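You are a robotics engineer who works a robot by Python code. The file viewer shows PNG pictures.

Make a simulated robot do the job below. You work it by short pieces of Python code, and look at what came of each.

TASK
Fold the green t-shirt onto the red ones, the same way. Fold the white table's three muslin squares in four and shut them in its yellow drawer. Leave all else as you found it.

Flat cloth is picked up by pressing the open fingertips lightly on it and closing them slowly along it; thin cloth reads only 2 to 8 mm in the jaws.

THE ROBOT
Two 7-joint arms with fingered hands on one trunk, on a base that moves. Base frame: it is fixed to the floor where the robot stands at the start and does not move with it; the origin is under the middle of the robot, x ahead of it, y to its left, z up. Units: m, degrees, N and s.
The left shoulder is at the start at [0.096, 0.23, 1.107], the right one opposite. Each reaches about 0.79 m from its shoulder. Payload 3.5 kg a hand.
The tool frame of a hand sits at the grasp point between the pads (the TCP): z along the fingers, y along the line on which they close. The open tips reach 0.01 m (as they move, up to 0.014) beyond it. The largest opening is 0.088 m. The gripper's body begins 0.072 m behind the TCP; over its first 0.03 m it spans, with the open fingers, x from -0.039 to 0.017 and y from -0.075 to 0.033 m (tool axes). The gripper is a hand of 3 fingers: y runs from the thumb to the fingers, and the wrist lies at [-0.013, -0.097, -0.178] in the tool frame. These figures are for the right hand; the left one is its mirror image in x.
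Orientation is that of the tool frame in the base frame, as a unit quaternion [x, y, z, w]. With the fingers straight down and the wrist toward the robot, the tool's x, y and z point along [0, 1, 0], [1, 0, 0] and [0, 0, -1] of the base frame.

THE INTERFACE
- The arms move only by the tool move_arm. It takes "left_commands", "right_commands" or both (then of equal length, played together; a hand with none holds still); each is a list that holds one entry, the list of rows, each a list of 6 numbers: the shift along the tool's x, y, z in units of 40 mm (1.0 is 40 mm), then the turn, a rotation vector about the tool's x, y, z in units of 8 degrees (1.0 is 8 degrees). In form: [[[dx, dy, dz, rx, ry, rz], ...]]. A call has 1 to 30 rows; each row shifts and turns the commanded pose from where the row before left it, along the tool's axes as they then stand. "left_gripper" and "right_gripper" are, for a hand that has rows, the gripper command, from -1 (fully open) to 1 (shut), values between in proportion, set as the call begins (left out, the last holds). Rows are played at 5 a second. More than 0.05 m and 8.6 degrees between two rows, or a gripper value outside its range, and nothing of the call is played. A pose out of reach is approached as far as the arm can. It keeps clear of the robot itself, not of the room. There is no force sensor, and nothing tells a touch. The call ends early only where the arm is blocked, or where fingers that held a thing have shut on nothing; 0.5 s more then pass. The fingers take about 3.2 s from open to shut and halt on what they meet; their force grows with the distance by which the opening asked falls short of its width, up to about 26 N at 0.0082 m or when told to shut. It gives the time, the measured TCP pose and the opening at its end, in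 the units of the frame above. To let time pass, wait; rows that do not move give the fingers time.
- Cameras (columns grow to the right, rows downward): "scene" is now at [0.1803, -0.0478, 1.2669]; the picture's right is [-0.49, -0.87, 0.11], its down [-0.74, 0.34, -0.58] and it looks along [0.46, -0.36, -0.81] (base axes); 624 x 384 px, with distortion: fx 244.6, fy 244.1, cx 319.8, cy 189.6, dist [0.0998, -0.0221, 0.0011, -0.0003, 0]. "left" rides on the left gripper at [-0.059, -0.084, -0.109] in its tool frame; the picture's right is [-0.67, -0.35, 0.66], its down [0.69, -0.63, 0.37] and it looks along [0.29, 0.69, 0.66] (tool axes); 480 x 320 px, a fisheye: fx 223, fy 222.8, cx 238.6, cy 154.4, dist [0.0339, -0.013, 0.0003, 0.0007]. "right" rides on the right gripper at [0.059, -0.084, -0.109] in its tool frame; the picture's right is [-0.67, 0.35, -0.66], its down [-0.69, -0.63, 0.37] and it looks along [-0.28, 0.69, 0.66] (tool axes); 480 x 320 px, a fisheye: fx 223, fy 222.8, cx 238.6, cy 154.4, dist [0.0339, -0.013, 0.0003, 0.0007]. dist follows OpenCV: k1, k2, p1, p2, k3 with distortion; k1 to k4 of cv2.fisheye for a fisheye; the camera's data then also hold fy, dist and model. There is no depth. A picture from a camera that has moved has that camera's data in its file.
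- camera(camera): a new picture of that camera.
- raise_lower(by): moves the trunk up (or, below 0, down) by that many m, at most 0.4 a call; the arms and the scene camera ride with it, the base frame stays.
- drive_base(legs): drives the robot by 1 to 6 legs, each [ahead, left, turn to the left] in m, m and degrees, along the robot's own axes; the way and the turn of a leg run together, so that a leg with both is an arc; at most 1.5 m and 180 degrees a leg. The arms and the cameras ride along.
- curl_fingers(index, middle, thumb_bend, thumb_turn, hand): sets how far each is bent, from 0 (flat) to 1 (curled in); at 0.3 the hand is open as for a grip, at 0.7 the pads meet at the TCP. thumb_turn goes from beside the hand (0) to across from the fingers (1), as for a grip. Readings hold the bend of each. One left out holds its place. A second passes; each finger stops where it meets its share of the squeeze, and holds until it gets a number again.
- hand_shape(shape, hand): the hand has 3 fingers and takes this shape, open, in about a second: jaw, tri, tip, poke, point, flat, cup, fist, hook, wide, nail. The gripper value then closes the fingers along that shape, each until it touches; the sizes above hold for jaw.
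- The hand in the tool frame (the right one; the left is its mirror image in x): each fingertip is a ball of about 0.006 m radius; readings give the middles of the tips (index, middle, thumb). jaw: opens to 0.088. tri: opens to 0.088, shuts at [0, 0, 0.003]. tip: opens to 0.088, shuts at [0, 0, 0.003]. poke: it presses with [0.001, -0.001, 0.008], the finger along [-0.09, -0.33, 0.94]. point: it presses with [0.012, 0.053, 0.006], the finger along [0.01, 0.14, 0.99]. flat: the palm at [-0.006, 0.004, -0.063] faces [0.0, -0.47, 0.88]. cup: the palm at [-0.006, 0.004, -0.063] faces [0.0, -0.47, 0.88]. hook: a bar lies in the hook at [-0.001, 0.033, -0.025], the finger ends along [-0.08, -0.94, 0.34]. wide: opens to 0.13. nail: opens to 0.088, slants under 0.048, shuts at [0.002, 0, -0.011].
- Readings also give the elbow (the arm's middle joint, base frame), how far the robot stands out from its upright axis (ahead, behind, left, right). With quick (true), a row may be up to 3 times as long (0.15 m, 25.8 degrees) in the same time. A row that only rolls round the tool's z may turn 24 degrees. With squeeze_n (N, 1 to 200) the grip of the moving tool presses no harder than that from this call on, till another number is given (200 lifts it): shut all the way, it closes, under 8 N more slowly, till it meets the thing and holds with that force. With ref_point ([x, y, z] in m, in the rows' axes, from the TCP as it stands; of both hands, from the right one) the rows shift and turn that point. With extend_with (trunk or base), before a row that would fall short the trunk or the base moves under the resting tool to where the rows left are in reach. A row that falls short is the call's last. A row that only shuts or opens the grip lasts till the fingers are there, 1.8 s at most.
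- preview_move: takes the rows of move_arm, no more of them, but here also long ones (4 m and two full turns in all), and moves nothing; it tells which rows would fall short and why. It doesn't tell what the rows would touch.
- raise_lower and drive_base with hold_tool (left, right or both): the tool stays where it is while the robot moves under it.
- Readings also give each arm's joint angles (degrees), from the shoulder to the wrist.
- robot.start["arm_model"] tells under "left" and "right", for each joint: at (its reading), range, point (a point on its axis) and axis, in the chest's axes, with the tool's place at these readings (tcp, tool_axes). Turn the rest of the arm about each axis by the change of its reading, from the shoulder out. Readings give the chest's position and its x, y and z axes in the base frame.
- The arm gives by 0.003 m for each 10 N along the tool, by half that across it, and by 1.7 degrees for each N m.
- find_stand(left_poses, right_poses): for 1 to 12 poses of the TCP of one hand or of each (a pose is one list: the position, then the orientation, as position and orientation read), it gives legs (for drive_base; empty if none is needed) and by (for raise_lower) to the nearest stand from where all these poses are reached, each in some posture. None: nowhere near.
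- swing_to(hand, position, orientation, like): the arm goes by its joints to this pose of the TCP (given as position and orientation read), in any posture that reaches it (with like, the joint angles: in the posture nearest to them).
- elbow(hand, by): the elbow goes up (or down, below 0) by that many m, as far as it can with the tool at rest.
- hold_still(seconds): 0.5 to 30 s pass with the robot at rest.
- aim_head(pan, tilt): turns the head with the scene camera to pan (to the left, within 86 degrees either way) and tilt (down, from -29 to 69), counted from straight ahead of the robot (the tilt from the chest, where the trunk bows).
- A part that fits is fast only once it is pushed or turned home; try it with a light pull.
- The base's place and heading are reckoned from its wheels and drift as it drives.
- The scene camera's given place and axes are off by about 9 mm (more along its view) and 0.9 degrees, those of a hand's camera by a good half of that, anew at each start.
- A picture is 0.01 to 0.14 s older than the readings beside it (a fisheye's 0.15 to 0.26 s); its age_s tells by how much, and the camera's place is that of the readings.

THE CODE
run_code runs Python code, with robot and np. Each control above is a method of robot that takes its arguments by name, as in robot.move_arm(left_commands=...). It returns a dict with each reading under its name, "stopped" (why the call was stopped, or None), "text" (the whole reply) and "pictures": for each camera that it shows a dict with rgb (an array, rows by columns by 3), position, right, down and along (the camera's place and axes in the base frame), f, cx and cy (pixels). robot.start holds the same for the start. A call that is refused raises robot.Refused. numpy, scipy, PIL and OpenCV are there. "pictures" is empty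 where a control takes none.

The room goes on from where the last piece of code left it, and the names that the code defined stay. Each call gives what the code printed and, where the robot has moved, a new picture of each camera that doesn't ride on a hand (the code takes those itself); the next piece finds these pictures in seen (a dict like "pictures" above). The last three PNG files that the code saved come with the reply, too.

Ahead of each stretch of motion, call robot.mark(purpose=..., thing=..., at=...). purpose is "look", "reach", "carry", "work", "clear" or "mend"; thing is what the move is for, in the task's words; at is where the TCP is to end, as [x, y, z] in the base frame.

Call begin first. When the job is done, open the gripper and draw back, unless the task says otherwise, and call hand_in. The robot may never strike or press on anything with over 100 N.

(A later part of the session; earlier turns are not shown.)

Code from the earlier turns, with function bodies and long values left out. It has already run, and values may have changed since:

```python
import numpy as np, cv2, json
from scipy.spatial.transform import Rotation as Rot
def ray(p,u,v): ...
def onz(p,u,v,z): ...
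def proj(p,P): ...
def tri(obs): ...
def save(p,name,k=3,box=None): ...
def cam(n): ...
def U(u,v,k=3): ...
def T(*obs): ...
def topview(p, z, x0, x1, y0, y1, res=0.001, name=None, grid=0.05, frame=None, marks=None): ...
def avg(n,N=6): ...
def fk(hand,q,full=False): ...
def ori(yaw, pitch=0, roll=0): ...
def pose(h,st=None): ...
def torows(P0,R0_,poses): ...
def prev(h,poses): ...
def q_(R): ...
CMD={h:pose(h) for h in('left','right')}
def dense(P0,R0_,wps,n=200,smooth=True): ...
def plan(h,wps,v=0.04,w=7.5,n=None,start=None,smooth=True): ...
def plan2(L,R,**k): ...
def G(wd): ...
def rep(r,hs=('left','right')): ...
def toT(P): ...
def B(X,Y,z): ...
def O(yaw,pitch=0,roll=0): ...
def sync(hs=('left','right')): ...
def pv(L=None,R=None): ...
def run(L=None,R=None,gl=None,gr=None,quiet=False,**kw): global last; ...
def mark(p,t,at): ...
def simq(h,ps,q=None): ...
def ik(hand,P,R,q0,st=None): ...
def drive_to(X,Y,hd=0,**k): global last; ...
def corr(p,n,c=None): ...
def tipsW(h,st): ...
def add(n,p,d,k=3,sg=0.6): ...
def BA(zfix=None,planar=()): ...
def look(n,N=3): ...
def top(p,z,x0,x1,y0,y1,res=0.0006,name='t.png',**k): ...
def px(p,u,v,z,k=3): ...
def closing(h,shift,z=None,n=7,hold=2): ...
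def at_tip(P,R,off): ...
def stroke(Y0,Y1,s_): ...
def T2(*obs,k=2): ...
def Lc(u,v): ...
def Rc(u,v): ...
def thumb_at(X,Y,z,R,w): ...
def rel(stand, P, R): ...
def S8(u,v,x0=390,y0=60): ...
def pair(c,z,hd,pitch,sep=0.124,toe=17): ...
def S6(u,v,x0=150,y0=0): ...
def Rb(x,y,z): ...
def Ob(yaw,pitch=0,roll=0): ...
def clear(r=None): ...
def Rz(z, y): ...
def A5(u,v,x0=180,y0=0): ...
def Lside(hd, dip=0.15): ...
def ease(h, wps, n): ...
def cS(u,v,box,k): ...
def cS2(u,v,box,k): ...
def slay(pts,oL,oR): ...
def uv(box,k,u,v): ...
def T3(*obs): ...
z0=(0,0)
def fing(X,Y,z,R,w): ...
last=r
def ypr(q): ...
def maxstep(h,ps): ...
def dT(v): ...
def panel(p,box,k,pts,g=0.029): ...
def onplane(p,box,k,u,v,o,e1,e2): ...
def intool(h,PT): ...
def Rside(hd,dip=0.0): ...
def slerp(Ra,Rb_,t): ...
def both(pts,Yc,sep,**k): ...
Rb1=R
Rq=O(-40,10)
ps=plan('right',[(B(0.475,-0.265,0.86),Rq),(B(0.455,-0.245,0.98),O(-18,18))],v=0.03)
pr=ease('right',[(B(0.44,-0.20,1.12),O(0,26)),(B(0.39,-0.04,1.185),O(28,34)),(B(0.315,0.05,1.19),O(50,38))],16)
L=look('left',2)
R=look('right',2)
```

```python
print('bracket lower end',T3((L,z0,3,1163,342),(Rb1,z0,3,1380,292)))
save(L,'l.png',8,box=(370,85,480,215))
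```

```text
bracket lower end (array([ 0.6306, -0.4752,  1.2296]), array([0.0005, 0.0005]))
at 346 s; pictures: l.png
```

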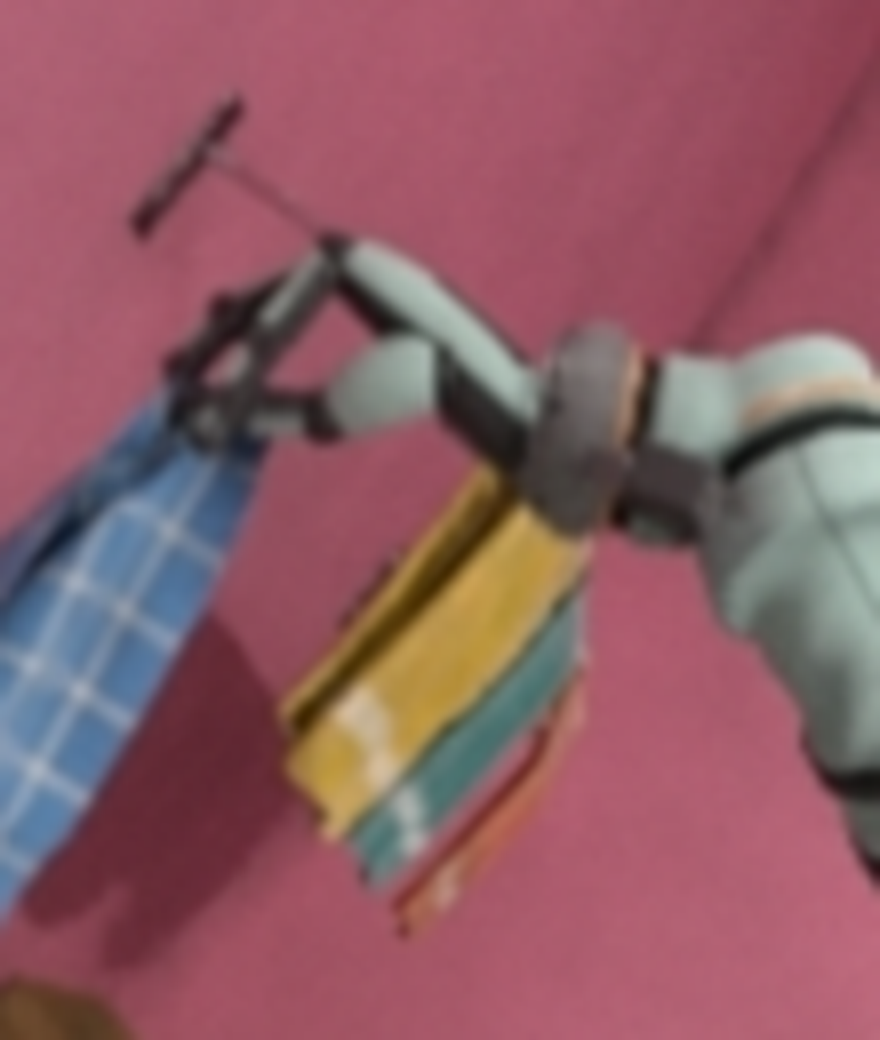

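```python
pr=ease('right',[(B(0.39,-0.04,1.185),O(28,34)),(B(0.315,0.05,1.19),O(50,38))],15)
print(maxstep('right',pr))
if pv(R=pr):
    run(R=pr); clear(); print(last['right_fingertips'])
    drive_to(-0.528,0.18,0); clear(); rep(last)
    for i in range(3): S=look('scene',1)
    S=look('scene',1);L=look('left',1);R=look('right',1)
    save(S,'s.png',6,box=(240,0,420,170)); save(L,'l.png',3); save(R,'r.png',2)
```

```text
(np.float64(0.03078030951992094), np.float64(5.708830396541399))
every row is in reach
right tbl [0.3152 0.0498 1.1914] err mm [ 0.1 -0.2  1.4] deg 0.1 w 0.0 q [115, 67, -72, 104, 91, -34, 41]
left elbow [-0.051  0.58   1.066] wrist [0.205 0.466 1.006]
right elbow [ 0.061 -0.341  1.214] wrist [ 0.202 -0.099  1.274]
[[0.0033, -0.0133, -0.0036], [-0.0102, 0.0059, 0.0072], [-0.0052, 0.0026, -0.0011]]
leg [-0.268  0.113  0.1  ] stand [-0.537  0.183  0.   ] -0.1 None
left elbow [-0.326  0.7    1.066] wrist [-0.069  0.587  1.005]
right elbow [-0.213 -0.221  1.213] wrist [-0.071  0.021  1.274]
left tbl [0.0292 0.4071 0.9901] err mm [0. 0. 0.] deg 0.0 w 0.0337 q [50, 85, -47, 102, 0, 27, 153]
right tbl [0.0413 0.1699 1.1909] err mm [0. 0. 0.] deg 0.0 w 0.0 q [115, 67, -72, 103, 91, -34, 41]
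at 356 s; pictures: scene, s.png, l.png, r.png
```

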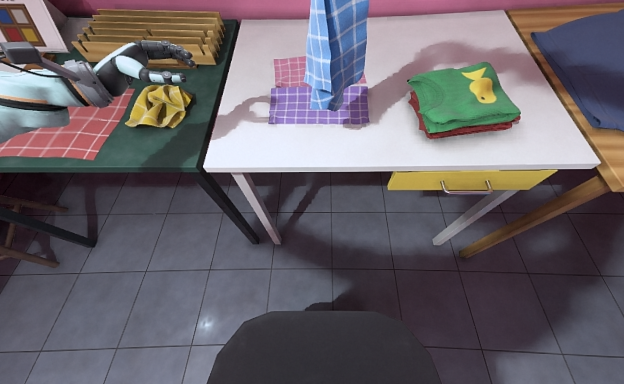

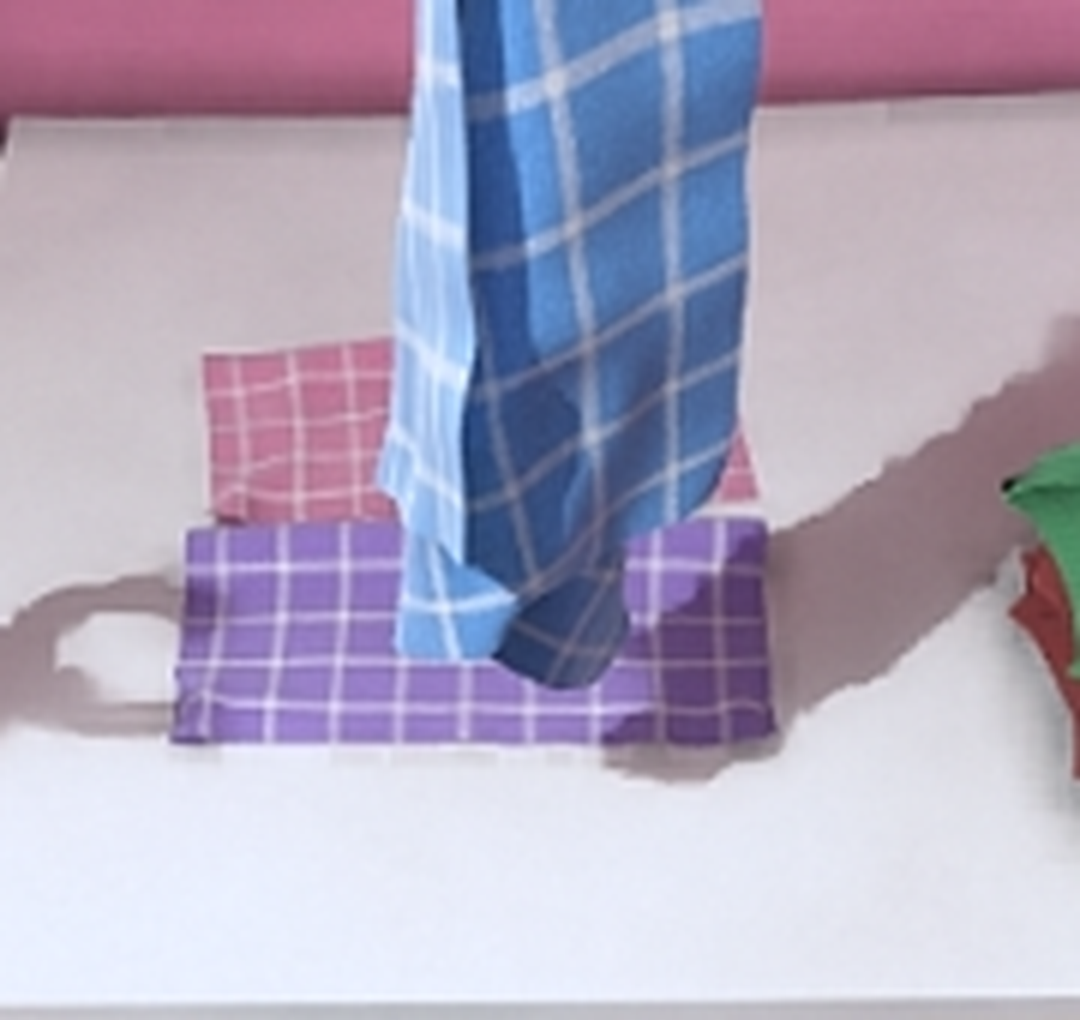

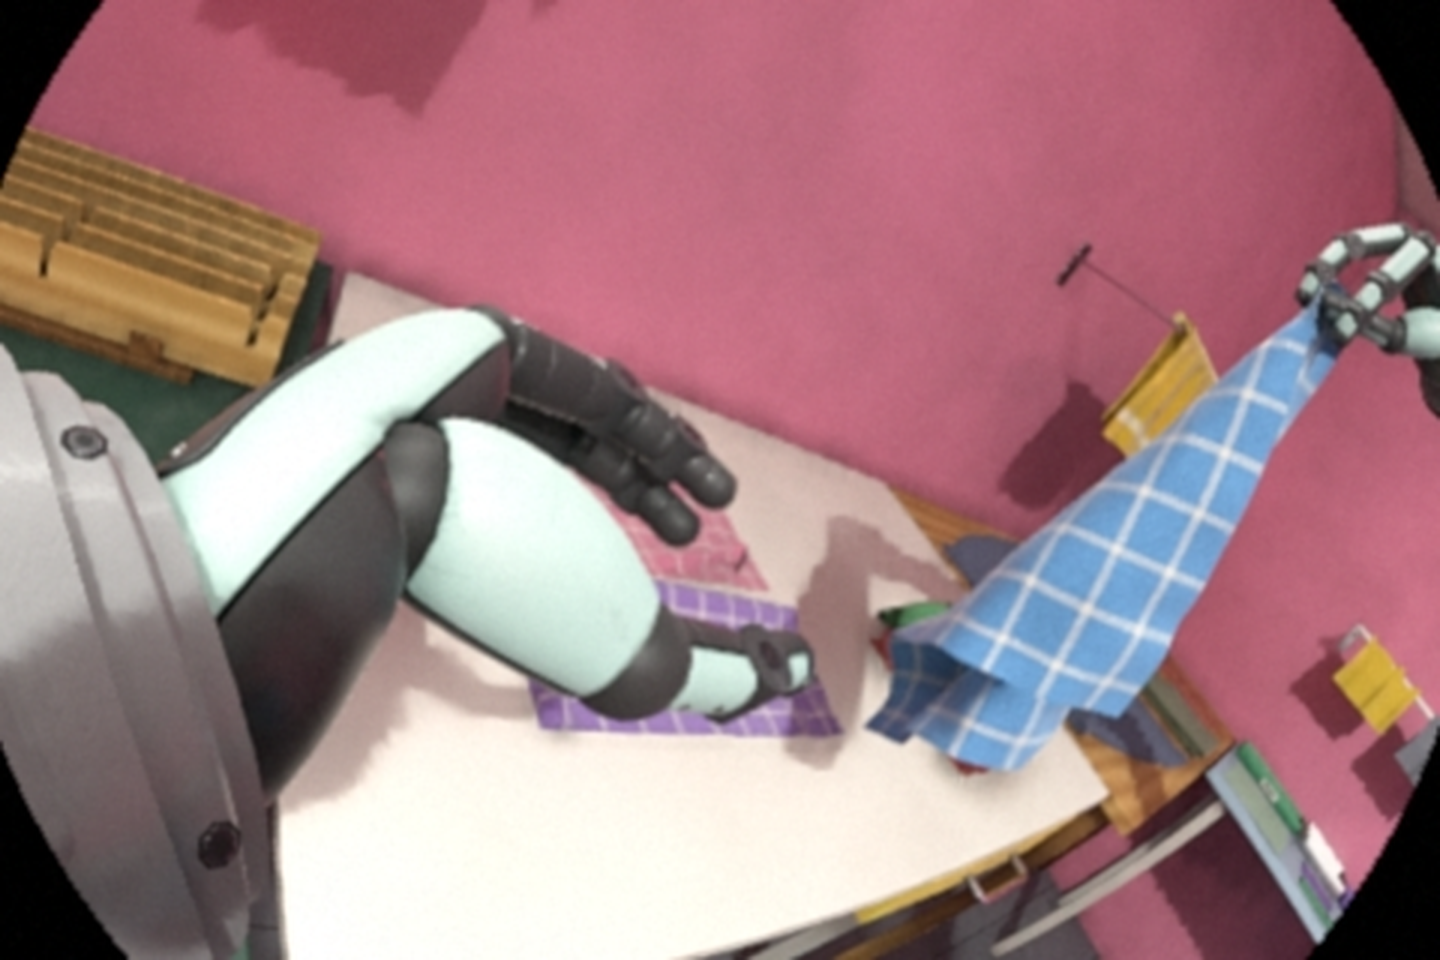

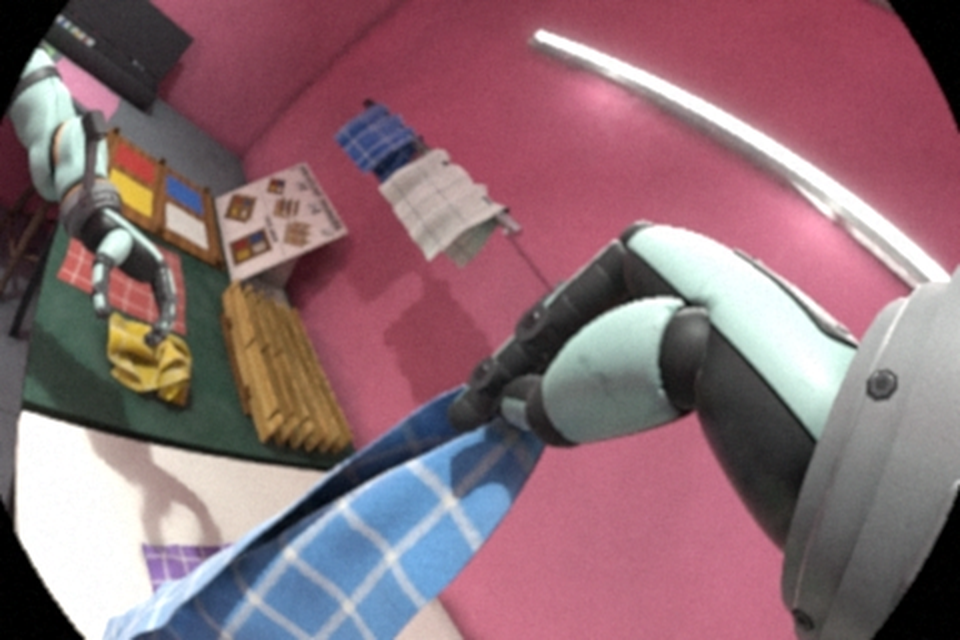

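```python
S=look('scene',4);L=look('left',4)
save(L,'l.png',7,box=(275,85,455,270)); save(S,'s.png',10,box=(290,0,385,125))
```

```text
at 359 s; pictures: l.png, s.png
```

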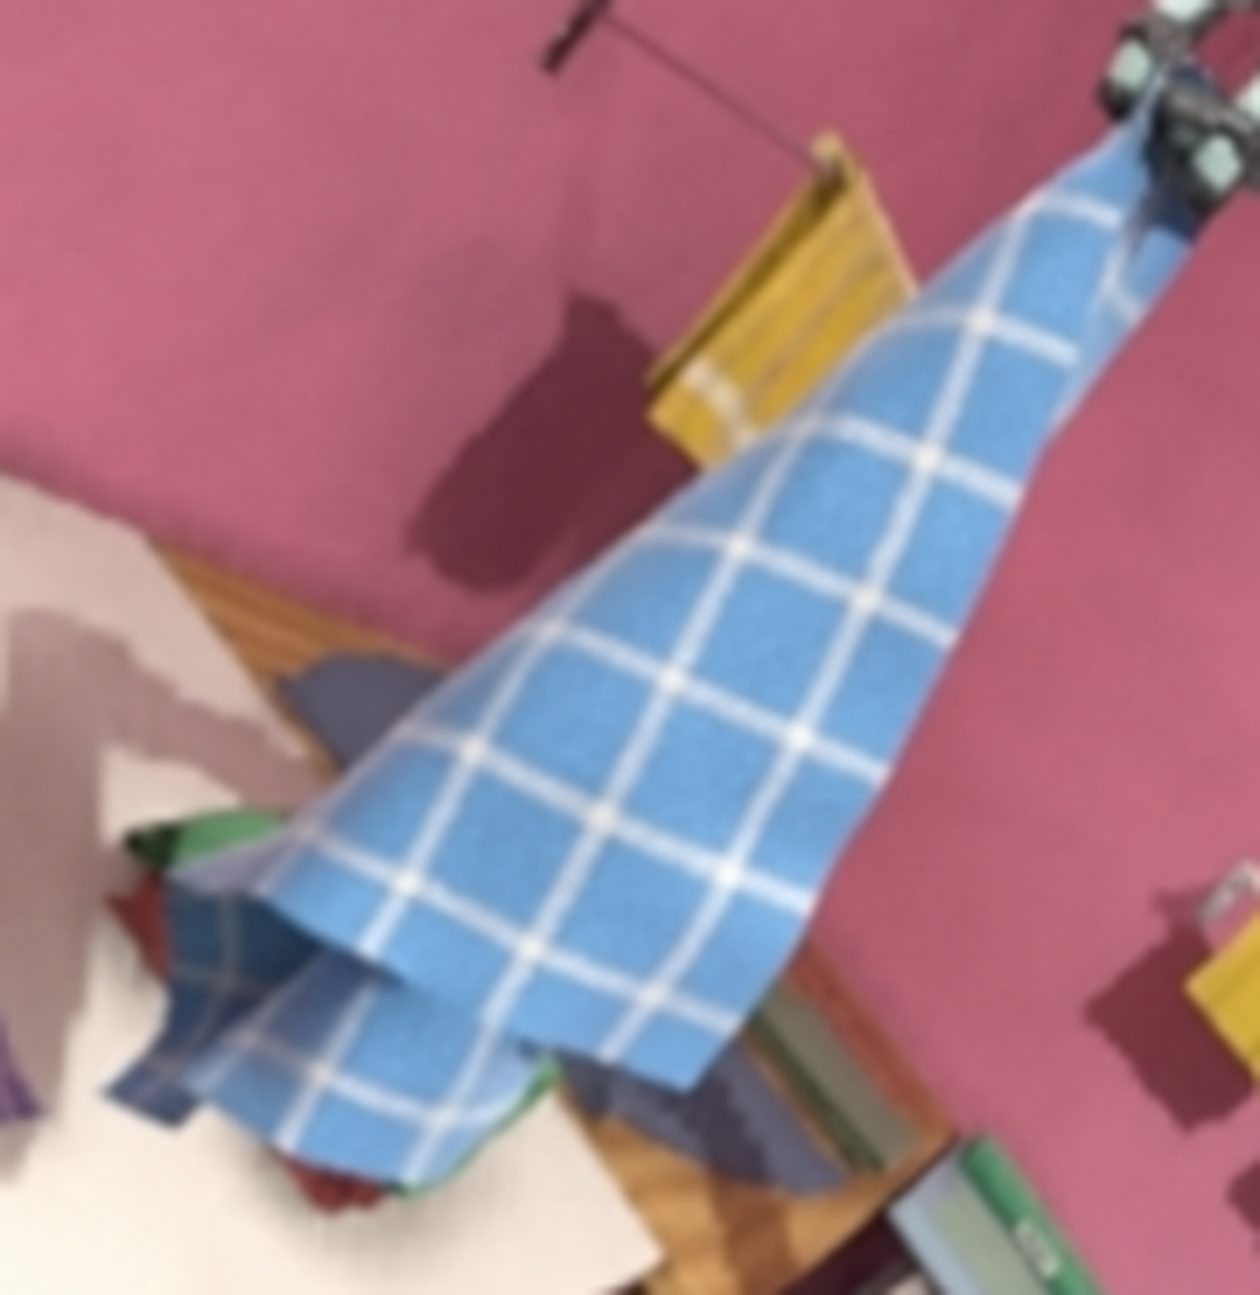

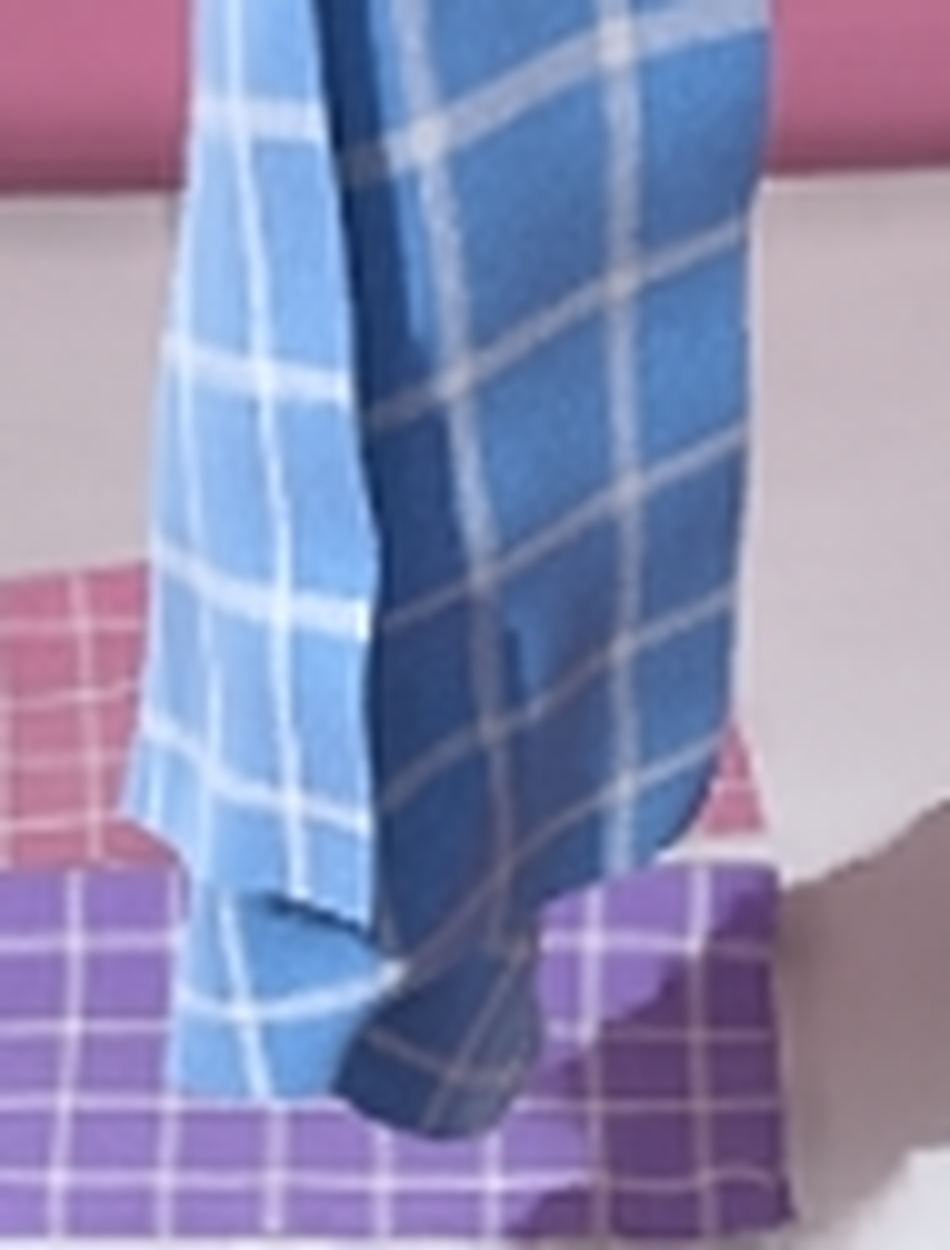

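```python
bL=(275,85);bS=(290,0)
for nm,l,s in (('corner',(688,1092),(372,930)),('x00',(652,997),(290,808)),('x10',(728,878),(283,607)),('x20',(797,738),(262,380)),('x01',(532,947),(212,778)),('hem0',(738,1028),(372,822)),('hem1',(810,907),(368,625))):
    print(nm,T3((L,bL,7,*l),(S,bS,10,*s)))
```

```text
corner (array([-0.0172,  0.1706,  0.9784]), array([0.0006, 0.0006]))
x00 (array([0.0013, 0.1839, 0.9872]), array([0.0008, 0.0008]))
x10 (array([0.0093, 0.1845, 1.0149]), array([0., 0.]))
x20 (array([0.0191, 0.1869, 1.0431]), array([0.0005, 0.0005]))
x01 (array([0.0229, 0.1975, 0.9769]), array([0.001, 0.001]))
hem0 (array([-0.0135,  0.1708,  0.9951]), array([0.0002, 0.0002]))
hem1 (array([-0.0049,  0.1715,  1.0219]), array([0.0004, 0.0004]))
at 359 s; pictures: none, as the robot has not moved
```

```python
mark('reach','blue muslin square',B(0.058,0.19,0.987))
pr=ease('right',[(B(0.045,0.15,1.19),O(-45,30))],19)
pl=ease('left',[(B(0.015,0.275,0.987),Lside(-60,0))],19)
print(maxstep('left',pl),maxstep('right',pr)); simq('right',pr); simq('left',pl)
if pv(L=pl,R=pr):
    run(L=pl,R=pr); clear()
    for i in range(3): S=look('scene',1)
    S=look('scene',1);L=look('left',1)
    save(S,'s.png',7,box=(240,0,390,160)); save(L,'l.png',3)
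```

```text
(np.float64(0.01107829668229669), np.float64(2.604107038953242)) (np.float64(0.0016856168325037394), np.float64(7.933729146384379))
right [ 149.   25. -107.   73.  127. -130.  153.] 0.0 [ 0.46 -0.2   1.32]
left [ 36.  47. -32. 128.   3. -51. 163.] 0.0 [0.53 0.4  0.89]
every row is in reach
left tbl [0.0144 0.2747 0.9872] err mm [-0.7 -0.2  0.2] deg 0.1 w 0.0337 q [31, 39, -24, 129, 9, -50, 148]
right tbl [0.0441 0.1505 1.1901] err mm [-0.8  0.7  0.1] deg 0.3 w 0.0 q [149, 25, -107, 73, 128, -132, 154]
left elbow [-0.323  0.586  0.856] wrist [-0.161  0.382  0.977]
right elbow [-0.229  0.015  1.317] wrist [-0.09   0.266  1.297]
at 364 s; pictures: scene, s.png, l.png
```

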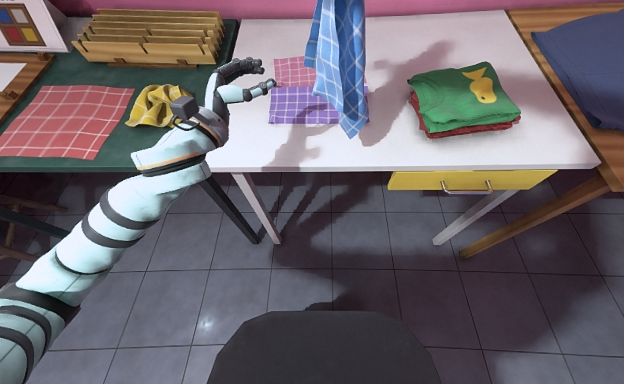

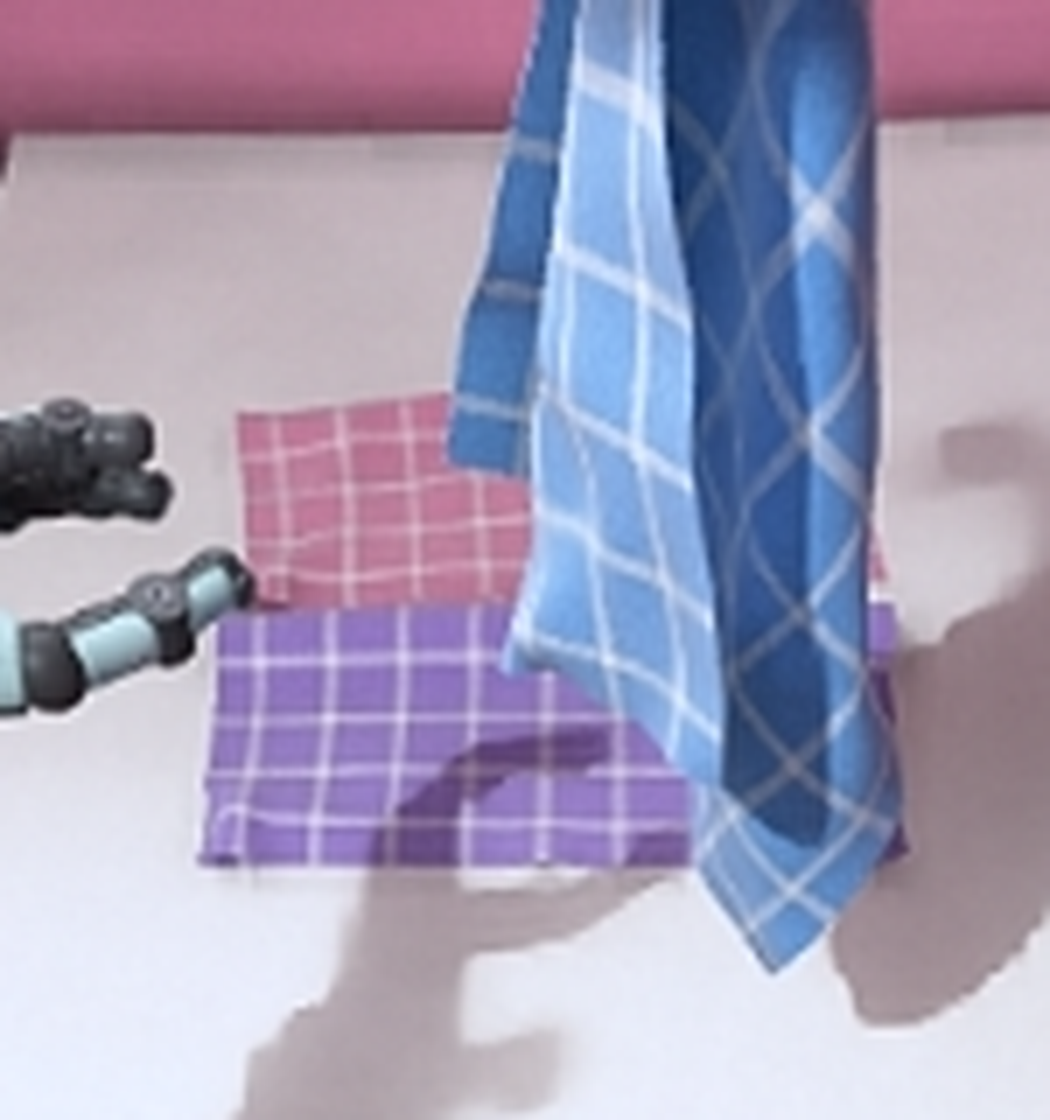

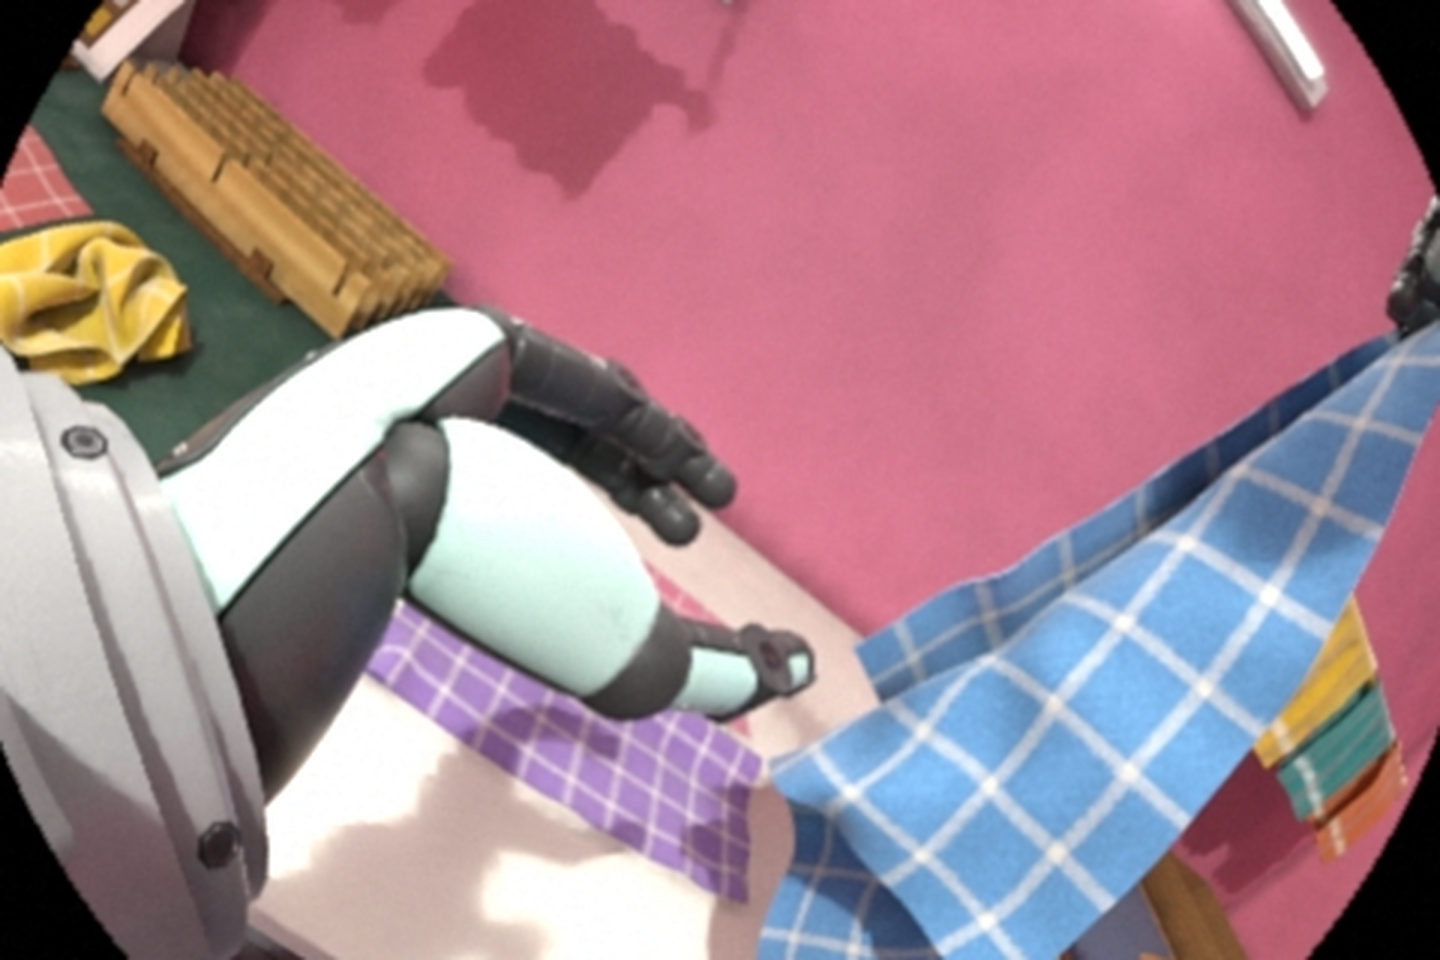

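```python
bS=(240,0)
for nm,l,s in (('corner',(857,648),(447,462)),('x00',(912,665),(526,418)),('hem0',(893,628),(455,402)),('hem1',(980,582),(485,288)),('hemB0',(872,690),(522,472)),('other tip',(768,765),(503,668)),('other x',(920,735),(592,540)),('other fold',(992,660),(540,390)),('other fold2',(888,705),(537,517))):
    print(nm,T3((L,z0,3,*l),(S,bS,7,*s)))
S2=look('scene',1);L2=look('left',2)
save(S2,'s.png',7,box=(240,0,390,160)); save(L2,'l.png',8,box=(230,150,390,290))
```

```text
corner (array([0.0558, 0.2116, 0.9741]), array([0.0002, 0.0002]))
x00 (array([0.059 , 0.1907, 0.9816]), array([0.0012, 0.0012]))
hem0 (array([0.0575, 0.2082, 0.9873]), array([0.0008, 0.0008]))
hem1 (array([0.0566, 0.1996, 1.016 ]), array([0.0004, 0.0004]))
hemB0 (array([0.0602, 0.1922, 0.9657]), array([0.0018, 0.0018]))
other tip (array([0.0481, 0.1999, 0.9204]), array([0.0023, 0.0023]))
other x (array([0.0417, 0.1754, 0.966 ]), array([0.0034, 0.0034]))
other fold (array([0.0386, 0.1872, 1.0042]), array([0.0008, 0.0008]))
other fold2 (array([0.0489, 0.1893, 0.9659]), array([0.0021, 0.0021]))
at 364 s; pictures: s.png, l.png
```

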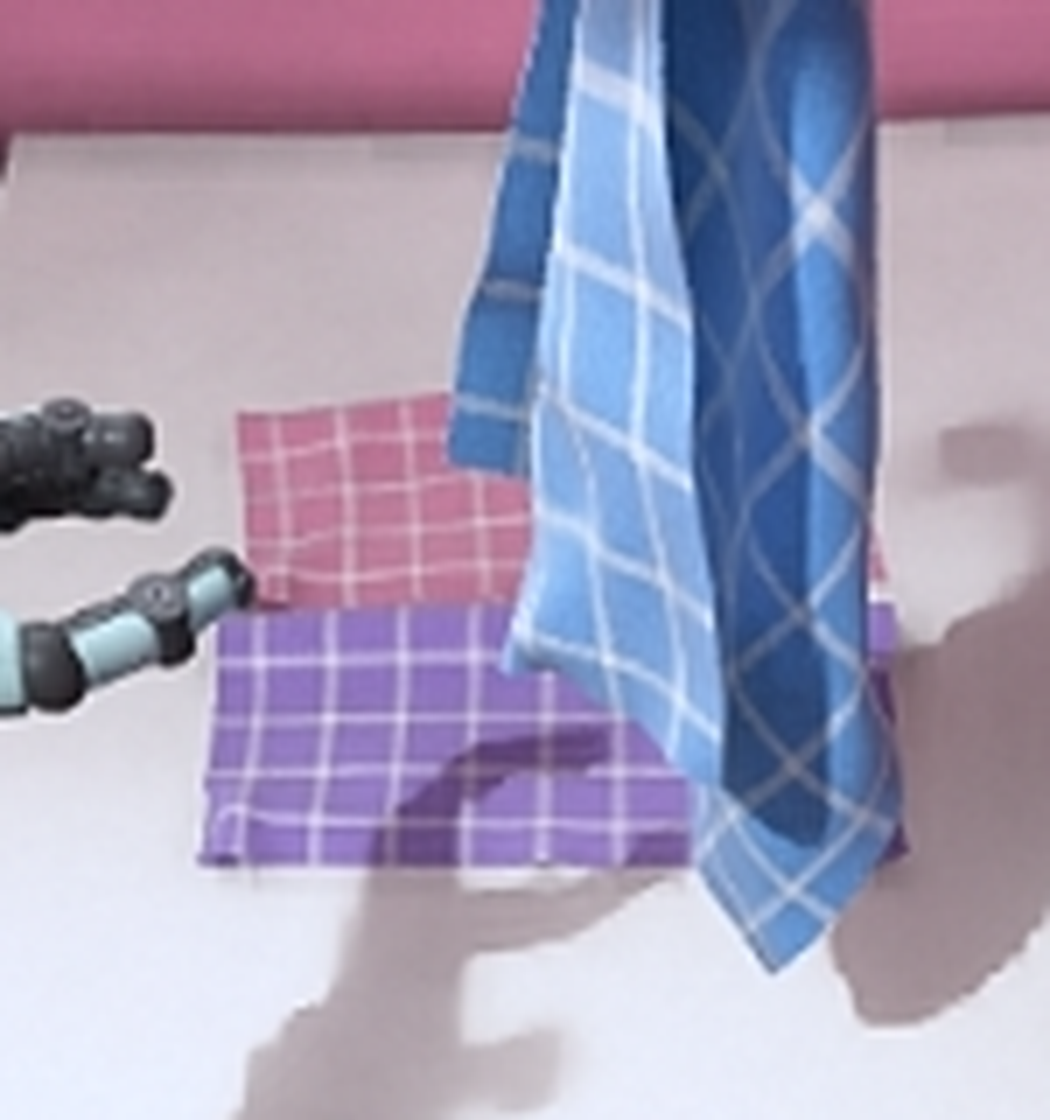

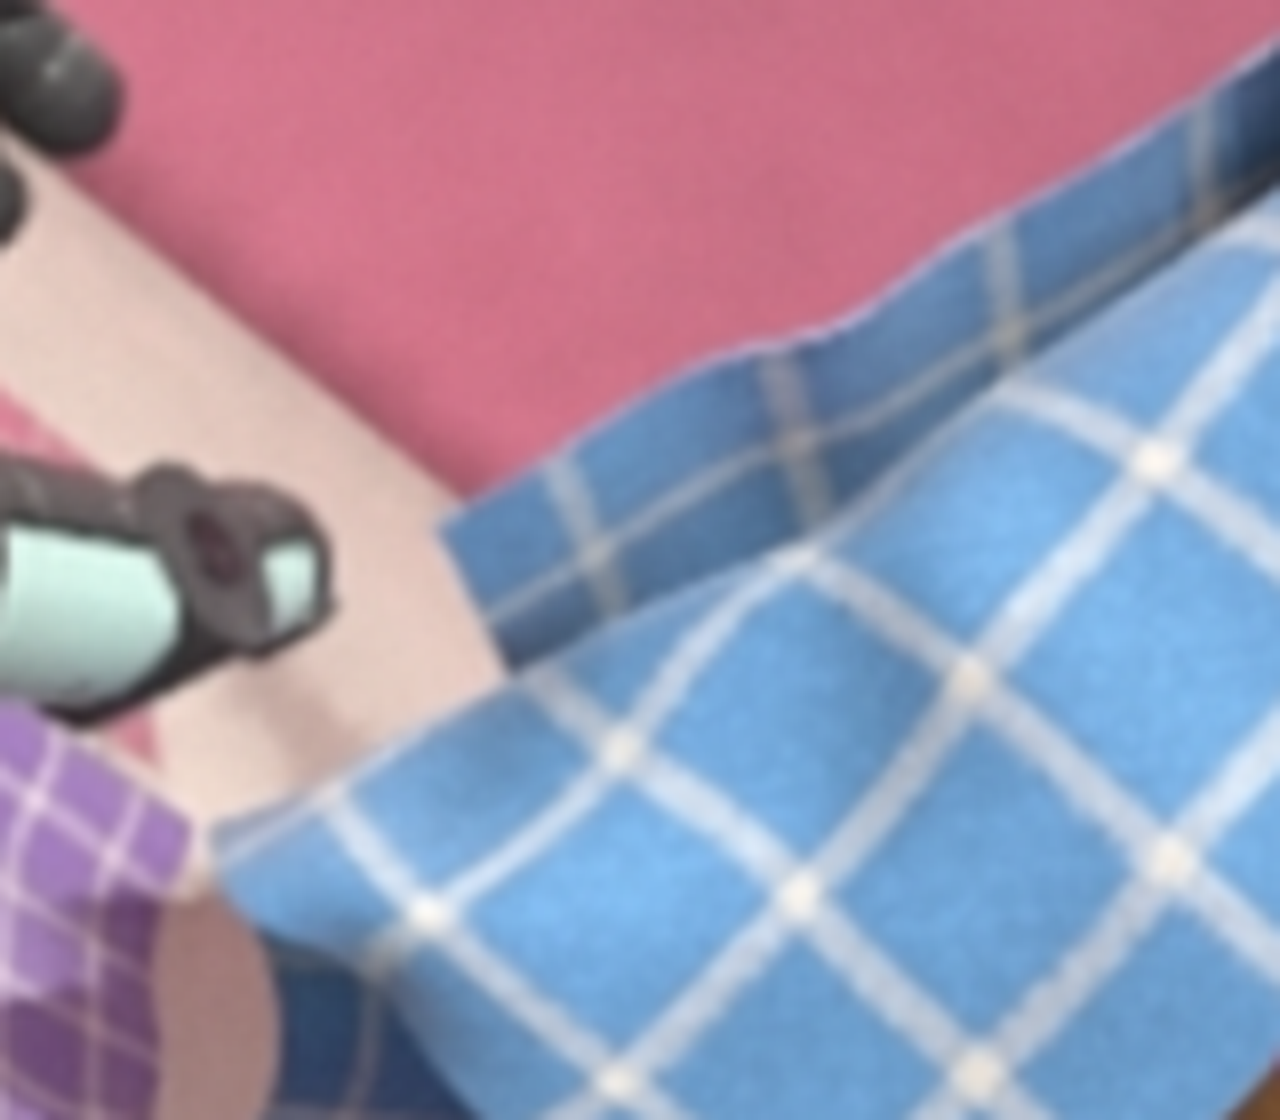

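```python
Rl=Lside(-90,0)
pl=plan('left',[(B(0.058,0.25,0.984),Lside(-86,0)),(B(0.0625,0.225,0.984),Rl),(B(0.0625,0.1985,0.984),Rl)],v=0.016)
if pv(L=pl):
    run(L=pl,gl=G(0.026))
    S=look('scene',1);L=look('left',1)
    save(S,'s.png',7,box=(240,0,390,160)); save(L,'l.png',3)
```

```text
every row is in reach
left tbl [0.0622 0.1984 0.9846] err mm [-0.3 -0.   0.6] deg 0.3 w 0.0263 q [61, 52, -51, 101, 26, -4, 134]
at 366 s; pictures: scene, s.png, l.png
```

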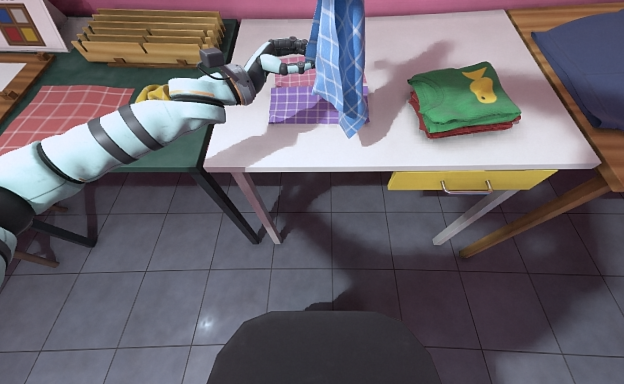

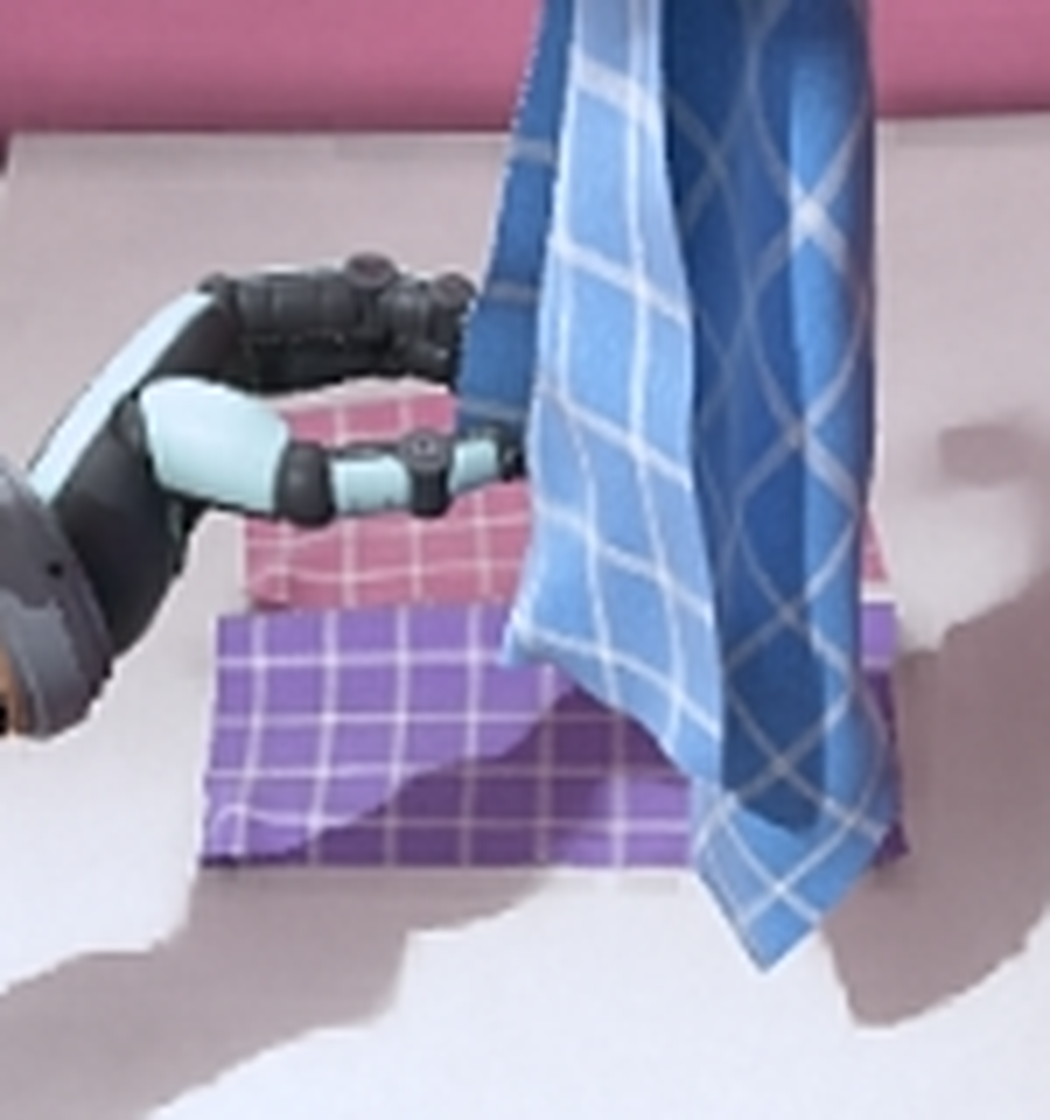

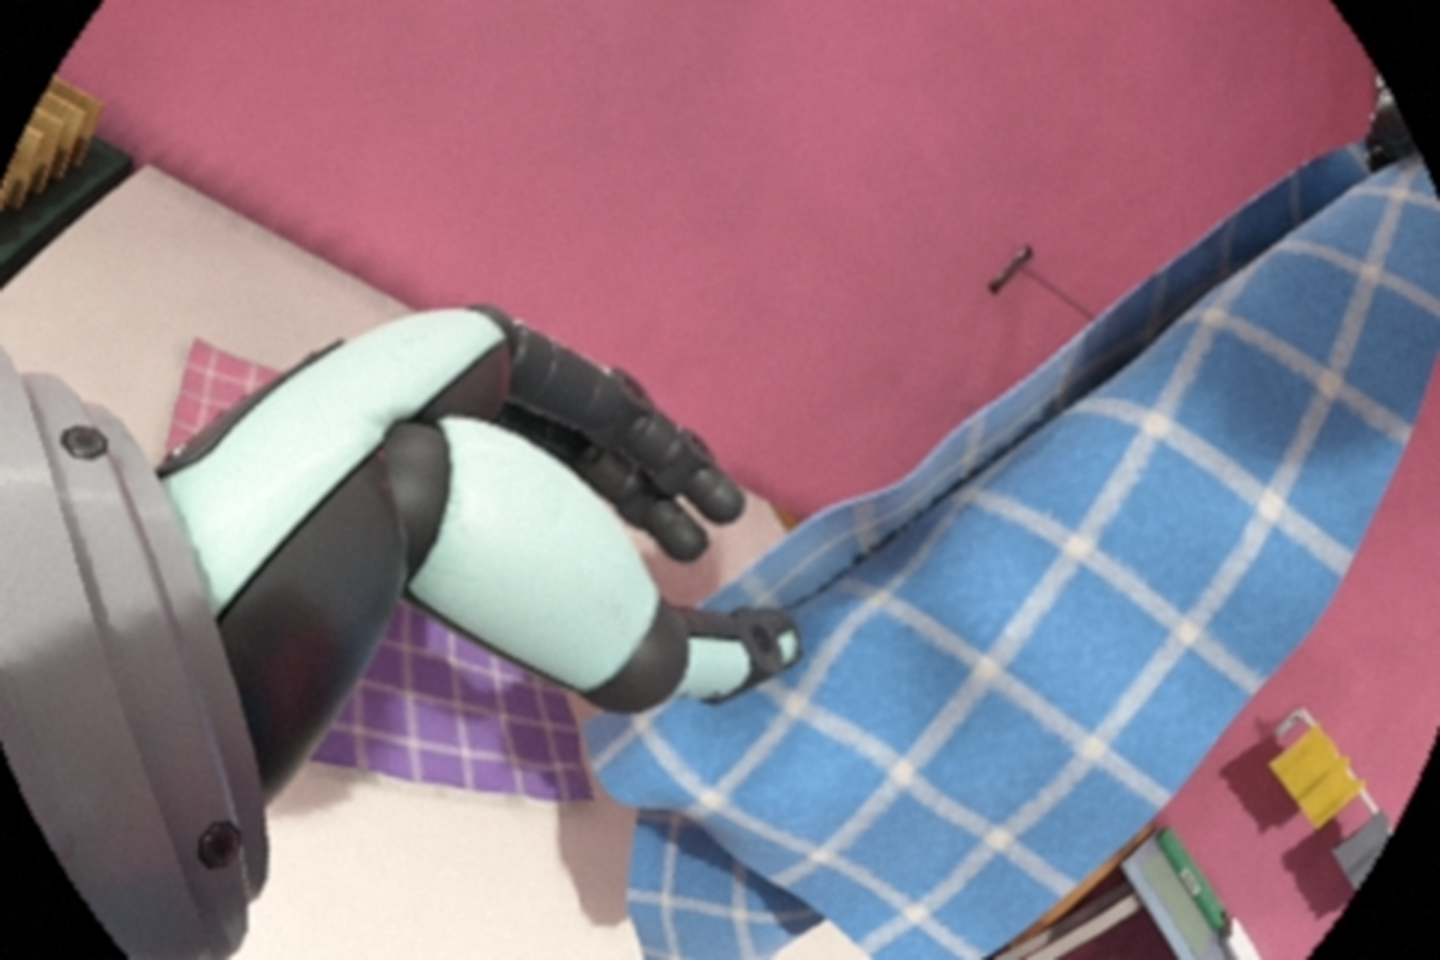

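```python
run(L=plan('left',[(B(0.058,0.1965,0.984),Rl)],n=4)+[(B(0.058,0.1965,0.984),Rl)]*2,gl=1)
L=look('left',1); save(L,'l.png',3)
mark('work','blue muslin square',B(0.045,0.19,1.19))
Rl0=CMD['left'][1];Rl1=O(-20,35);Rr0=CMD['right'][1];Rr2=Rside(100,0.1);Rr1=slerp(Rr0,Rr2,0.8)
print(np.degrees((Rot.from_matrix(Rr0).inv()*Rot.from_matrix(Rr2)).magnitude()))
pl=plan('left',[(B(0.058,0.265,1.07),slerp(Rl0,Rl1,0.5)),(B(0.045,0.19,1.19),Rl1)],n=15)
pr=plan('right',[(B(0.045,0.085,1.125),slerp(Rr0,Rr1,0.5)),(B(0.04,0.07,1.04),Rr1)],n=15)
print(maxstep('left',pl),maxstep('right',pr),[round(float(np.linalg.norm(a[0]-b[0])),3) for a,b in zip(pl,pr)])
print(pv(L=pl,R=pr)); simq('left',pl); simq('right',pr)
```

```text
left tbl [0.0574 0.1969 0.984 ] err mm [-0.4  0.5  0. ] deg 0.3 w 0.0 q [60, 52, -50, 102, 26, -6, 134]
112.56820421457897
(np.float64(0.025833225689143764), np.float64(6.065080026773415)) (np.float64(0.014003998948250551), np.float64(6.003637558110904)) [0.204, 0.199, 0.197, 0.195, 0.194, 0.193, 0.19, 0.187, 0.183, 0.179, 0.177, 0.176, 0.177, 0.183, 0.192]
every row is in reach
True
left [138.  59. -94. 108.  72. -62. 100.] 0.0 [0.59 0.3  1.29]
right [ 96.  82. -83. 113.  78. -11. 103.] 0.0 [ 0.35 -0.49  1.15]
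at 368 s; pictures: scene, l.png
```

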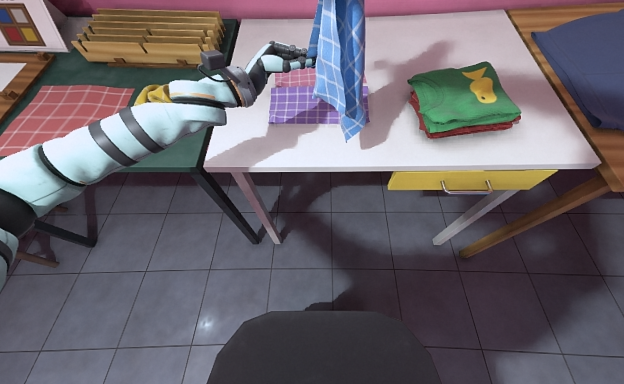

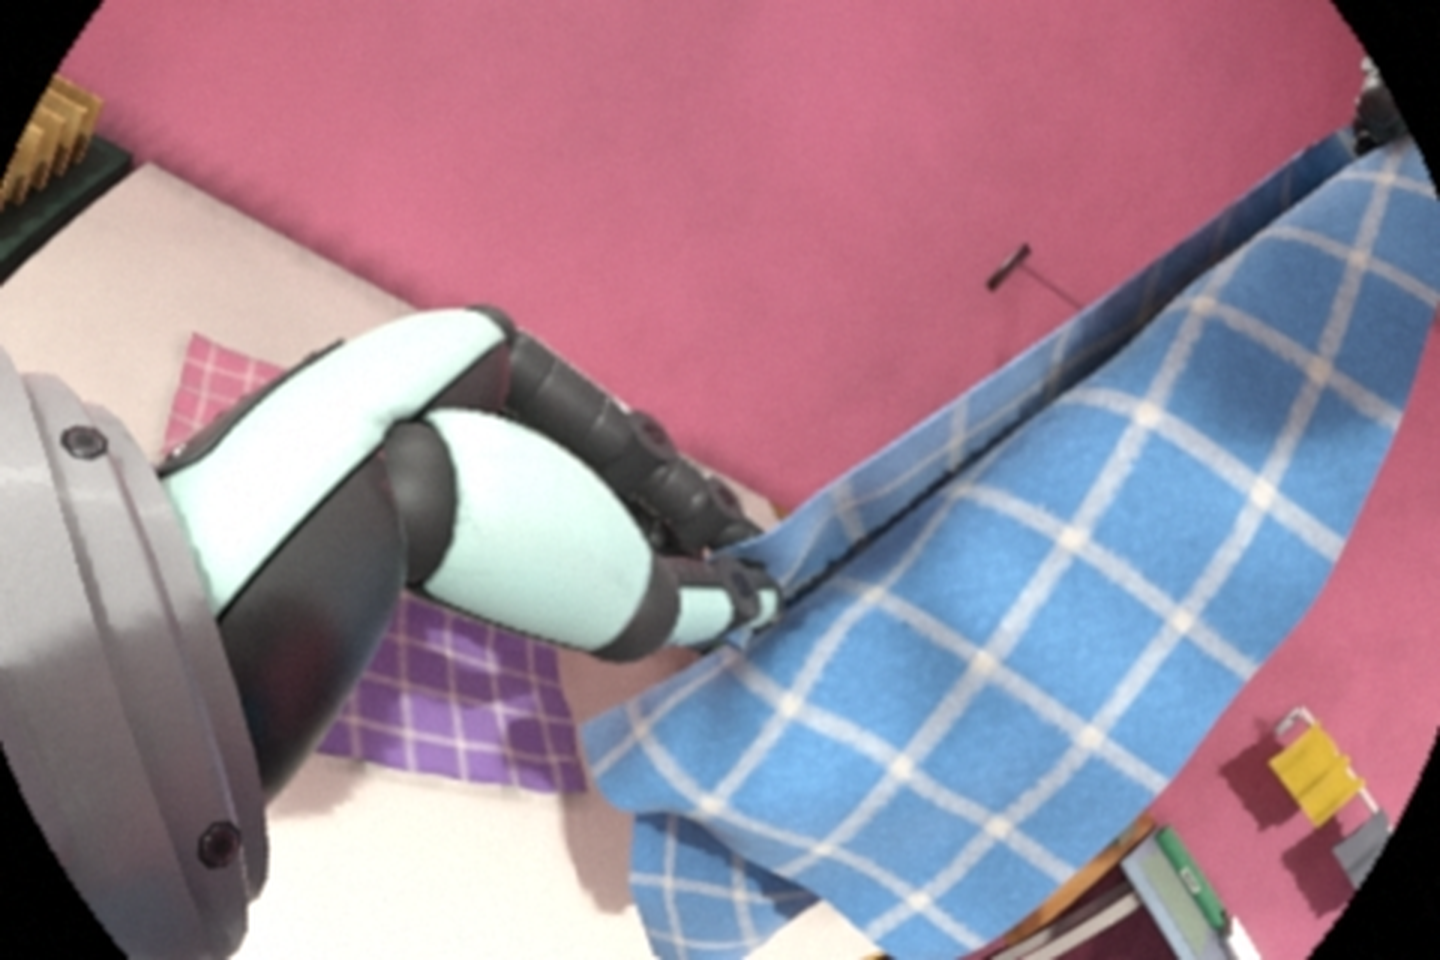

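```python
run(L=pl,R=pr); clear()
S=look('scene',1);L=look('left',1)
save(S,'s.png',5,box=(220,0,440,200)); save(L,'l.png',2.5)
```

```text
left tbl [0.0437 0.1886 1.1907] err mm [-1.6 -1.   0.7] deg 0.3 w 0.0 q [146, 59, -104, 109, 71, -55, 103]
right tbl [0.0401 0.0691 1.0397] err mm [-0.2 -0.9 -0.3] deg 0.3 w 0.0 q [92, 81, -78, 114, 76, -14, 106]
left elbow [-0.249  0.522  1.316] wrist [-0.125  0.264  1.283]
right elbow [-0.264 -0.298  1.144] wrist [-0.069 -0.091  1.104]
at 377 s; pictures: scene, s.png, l.png
```

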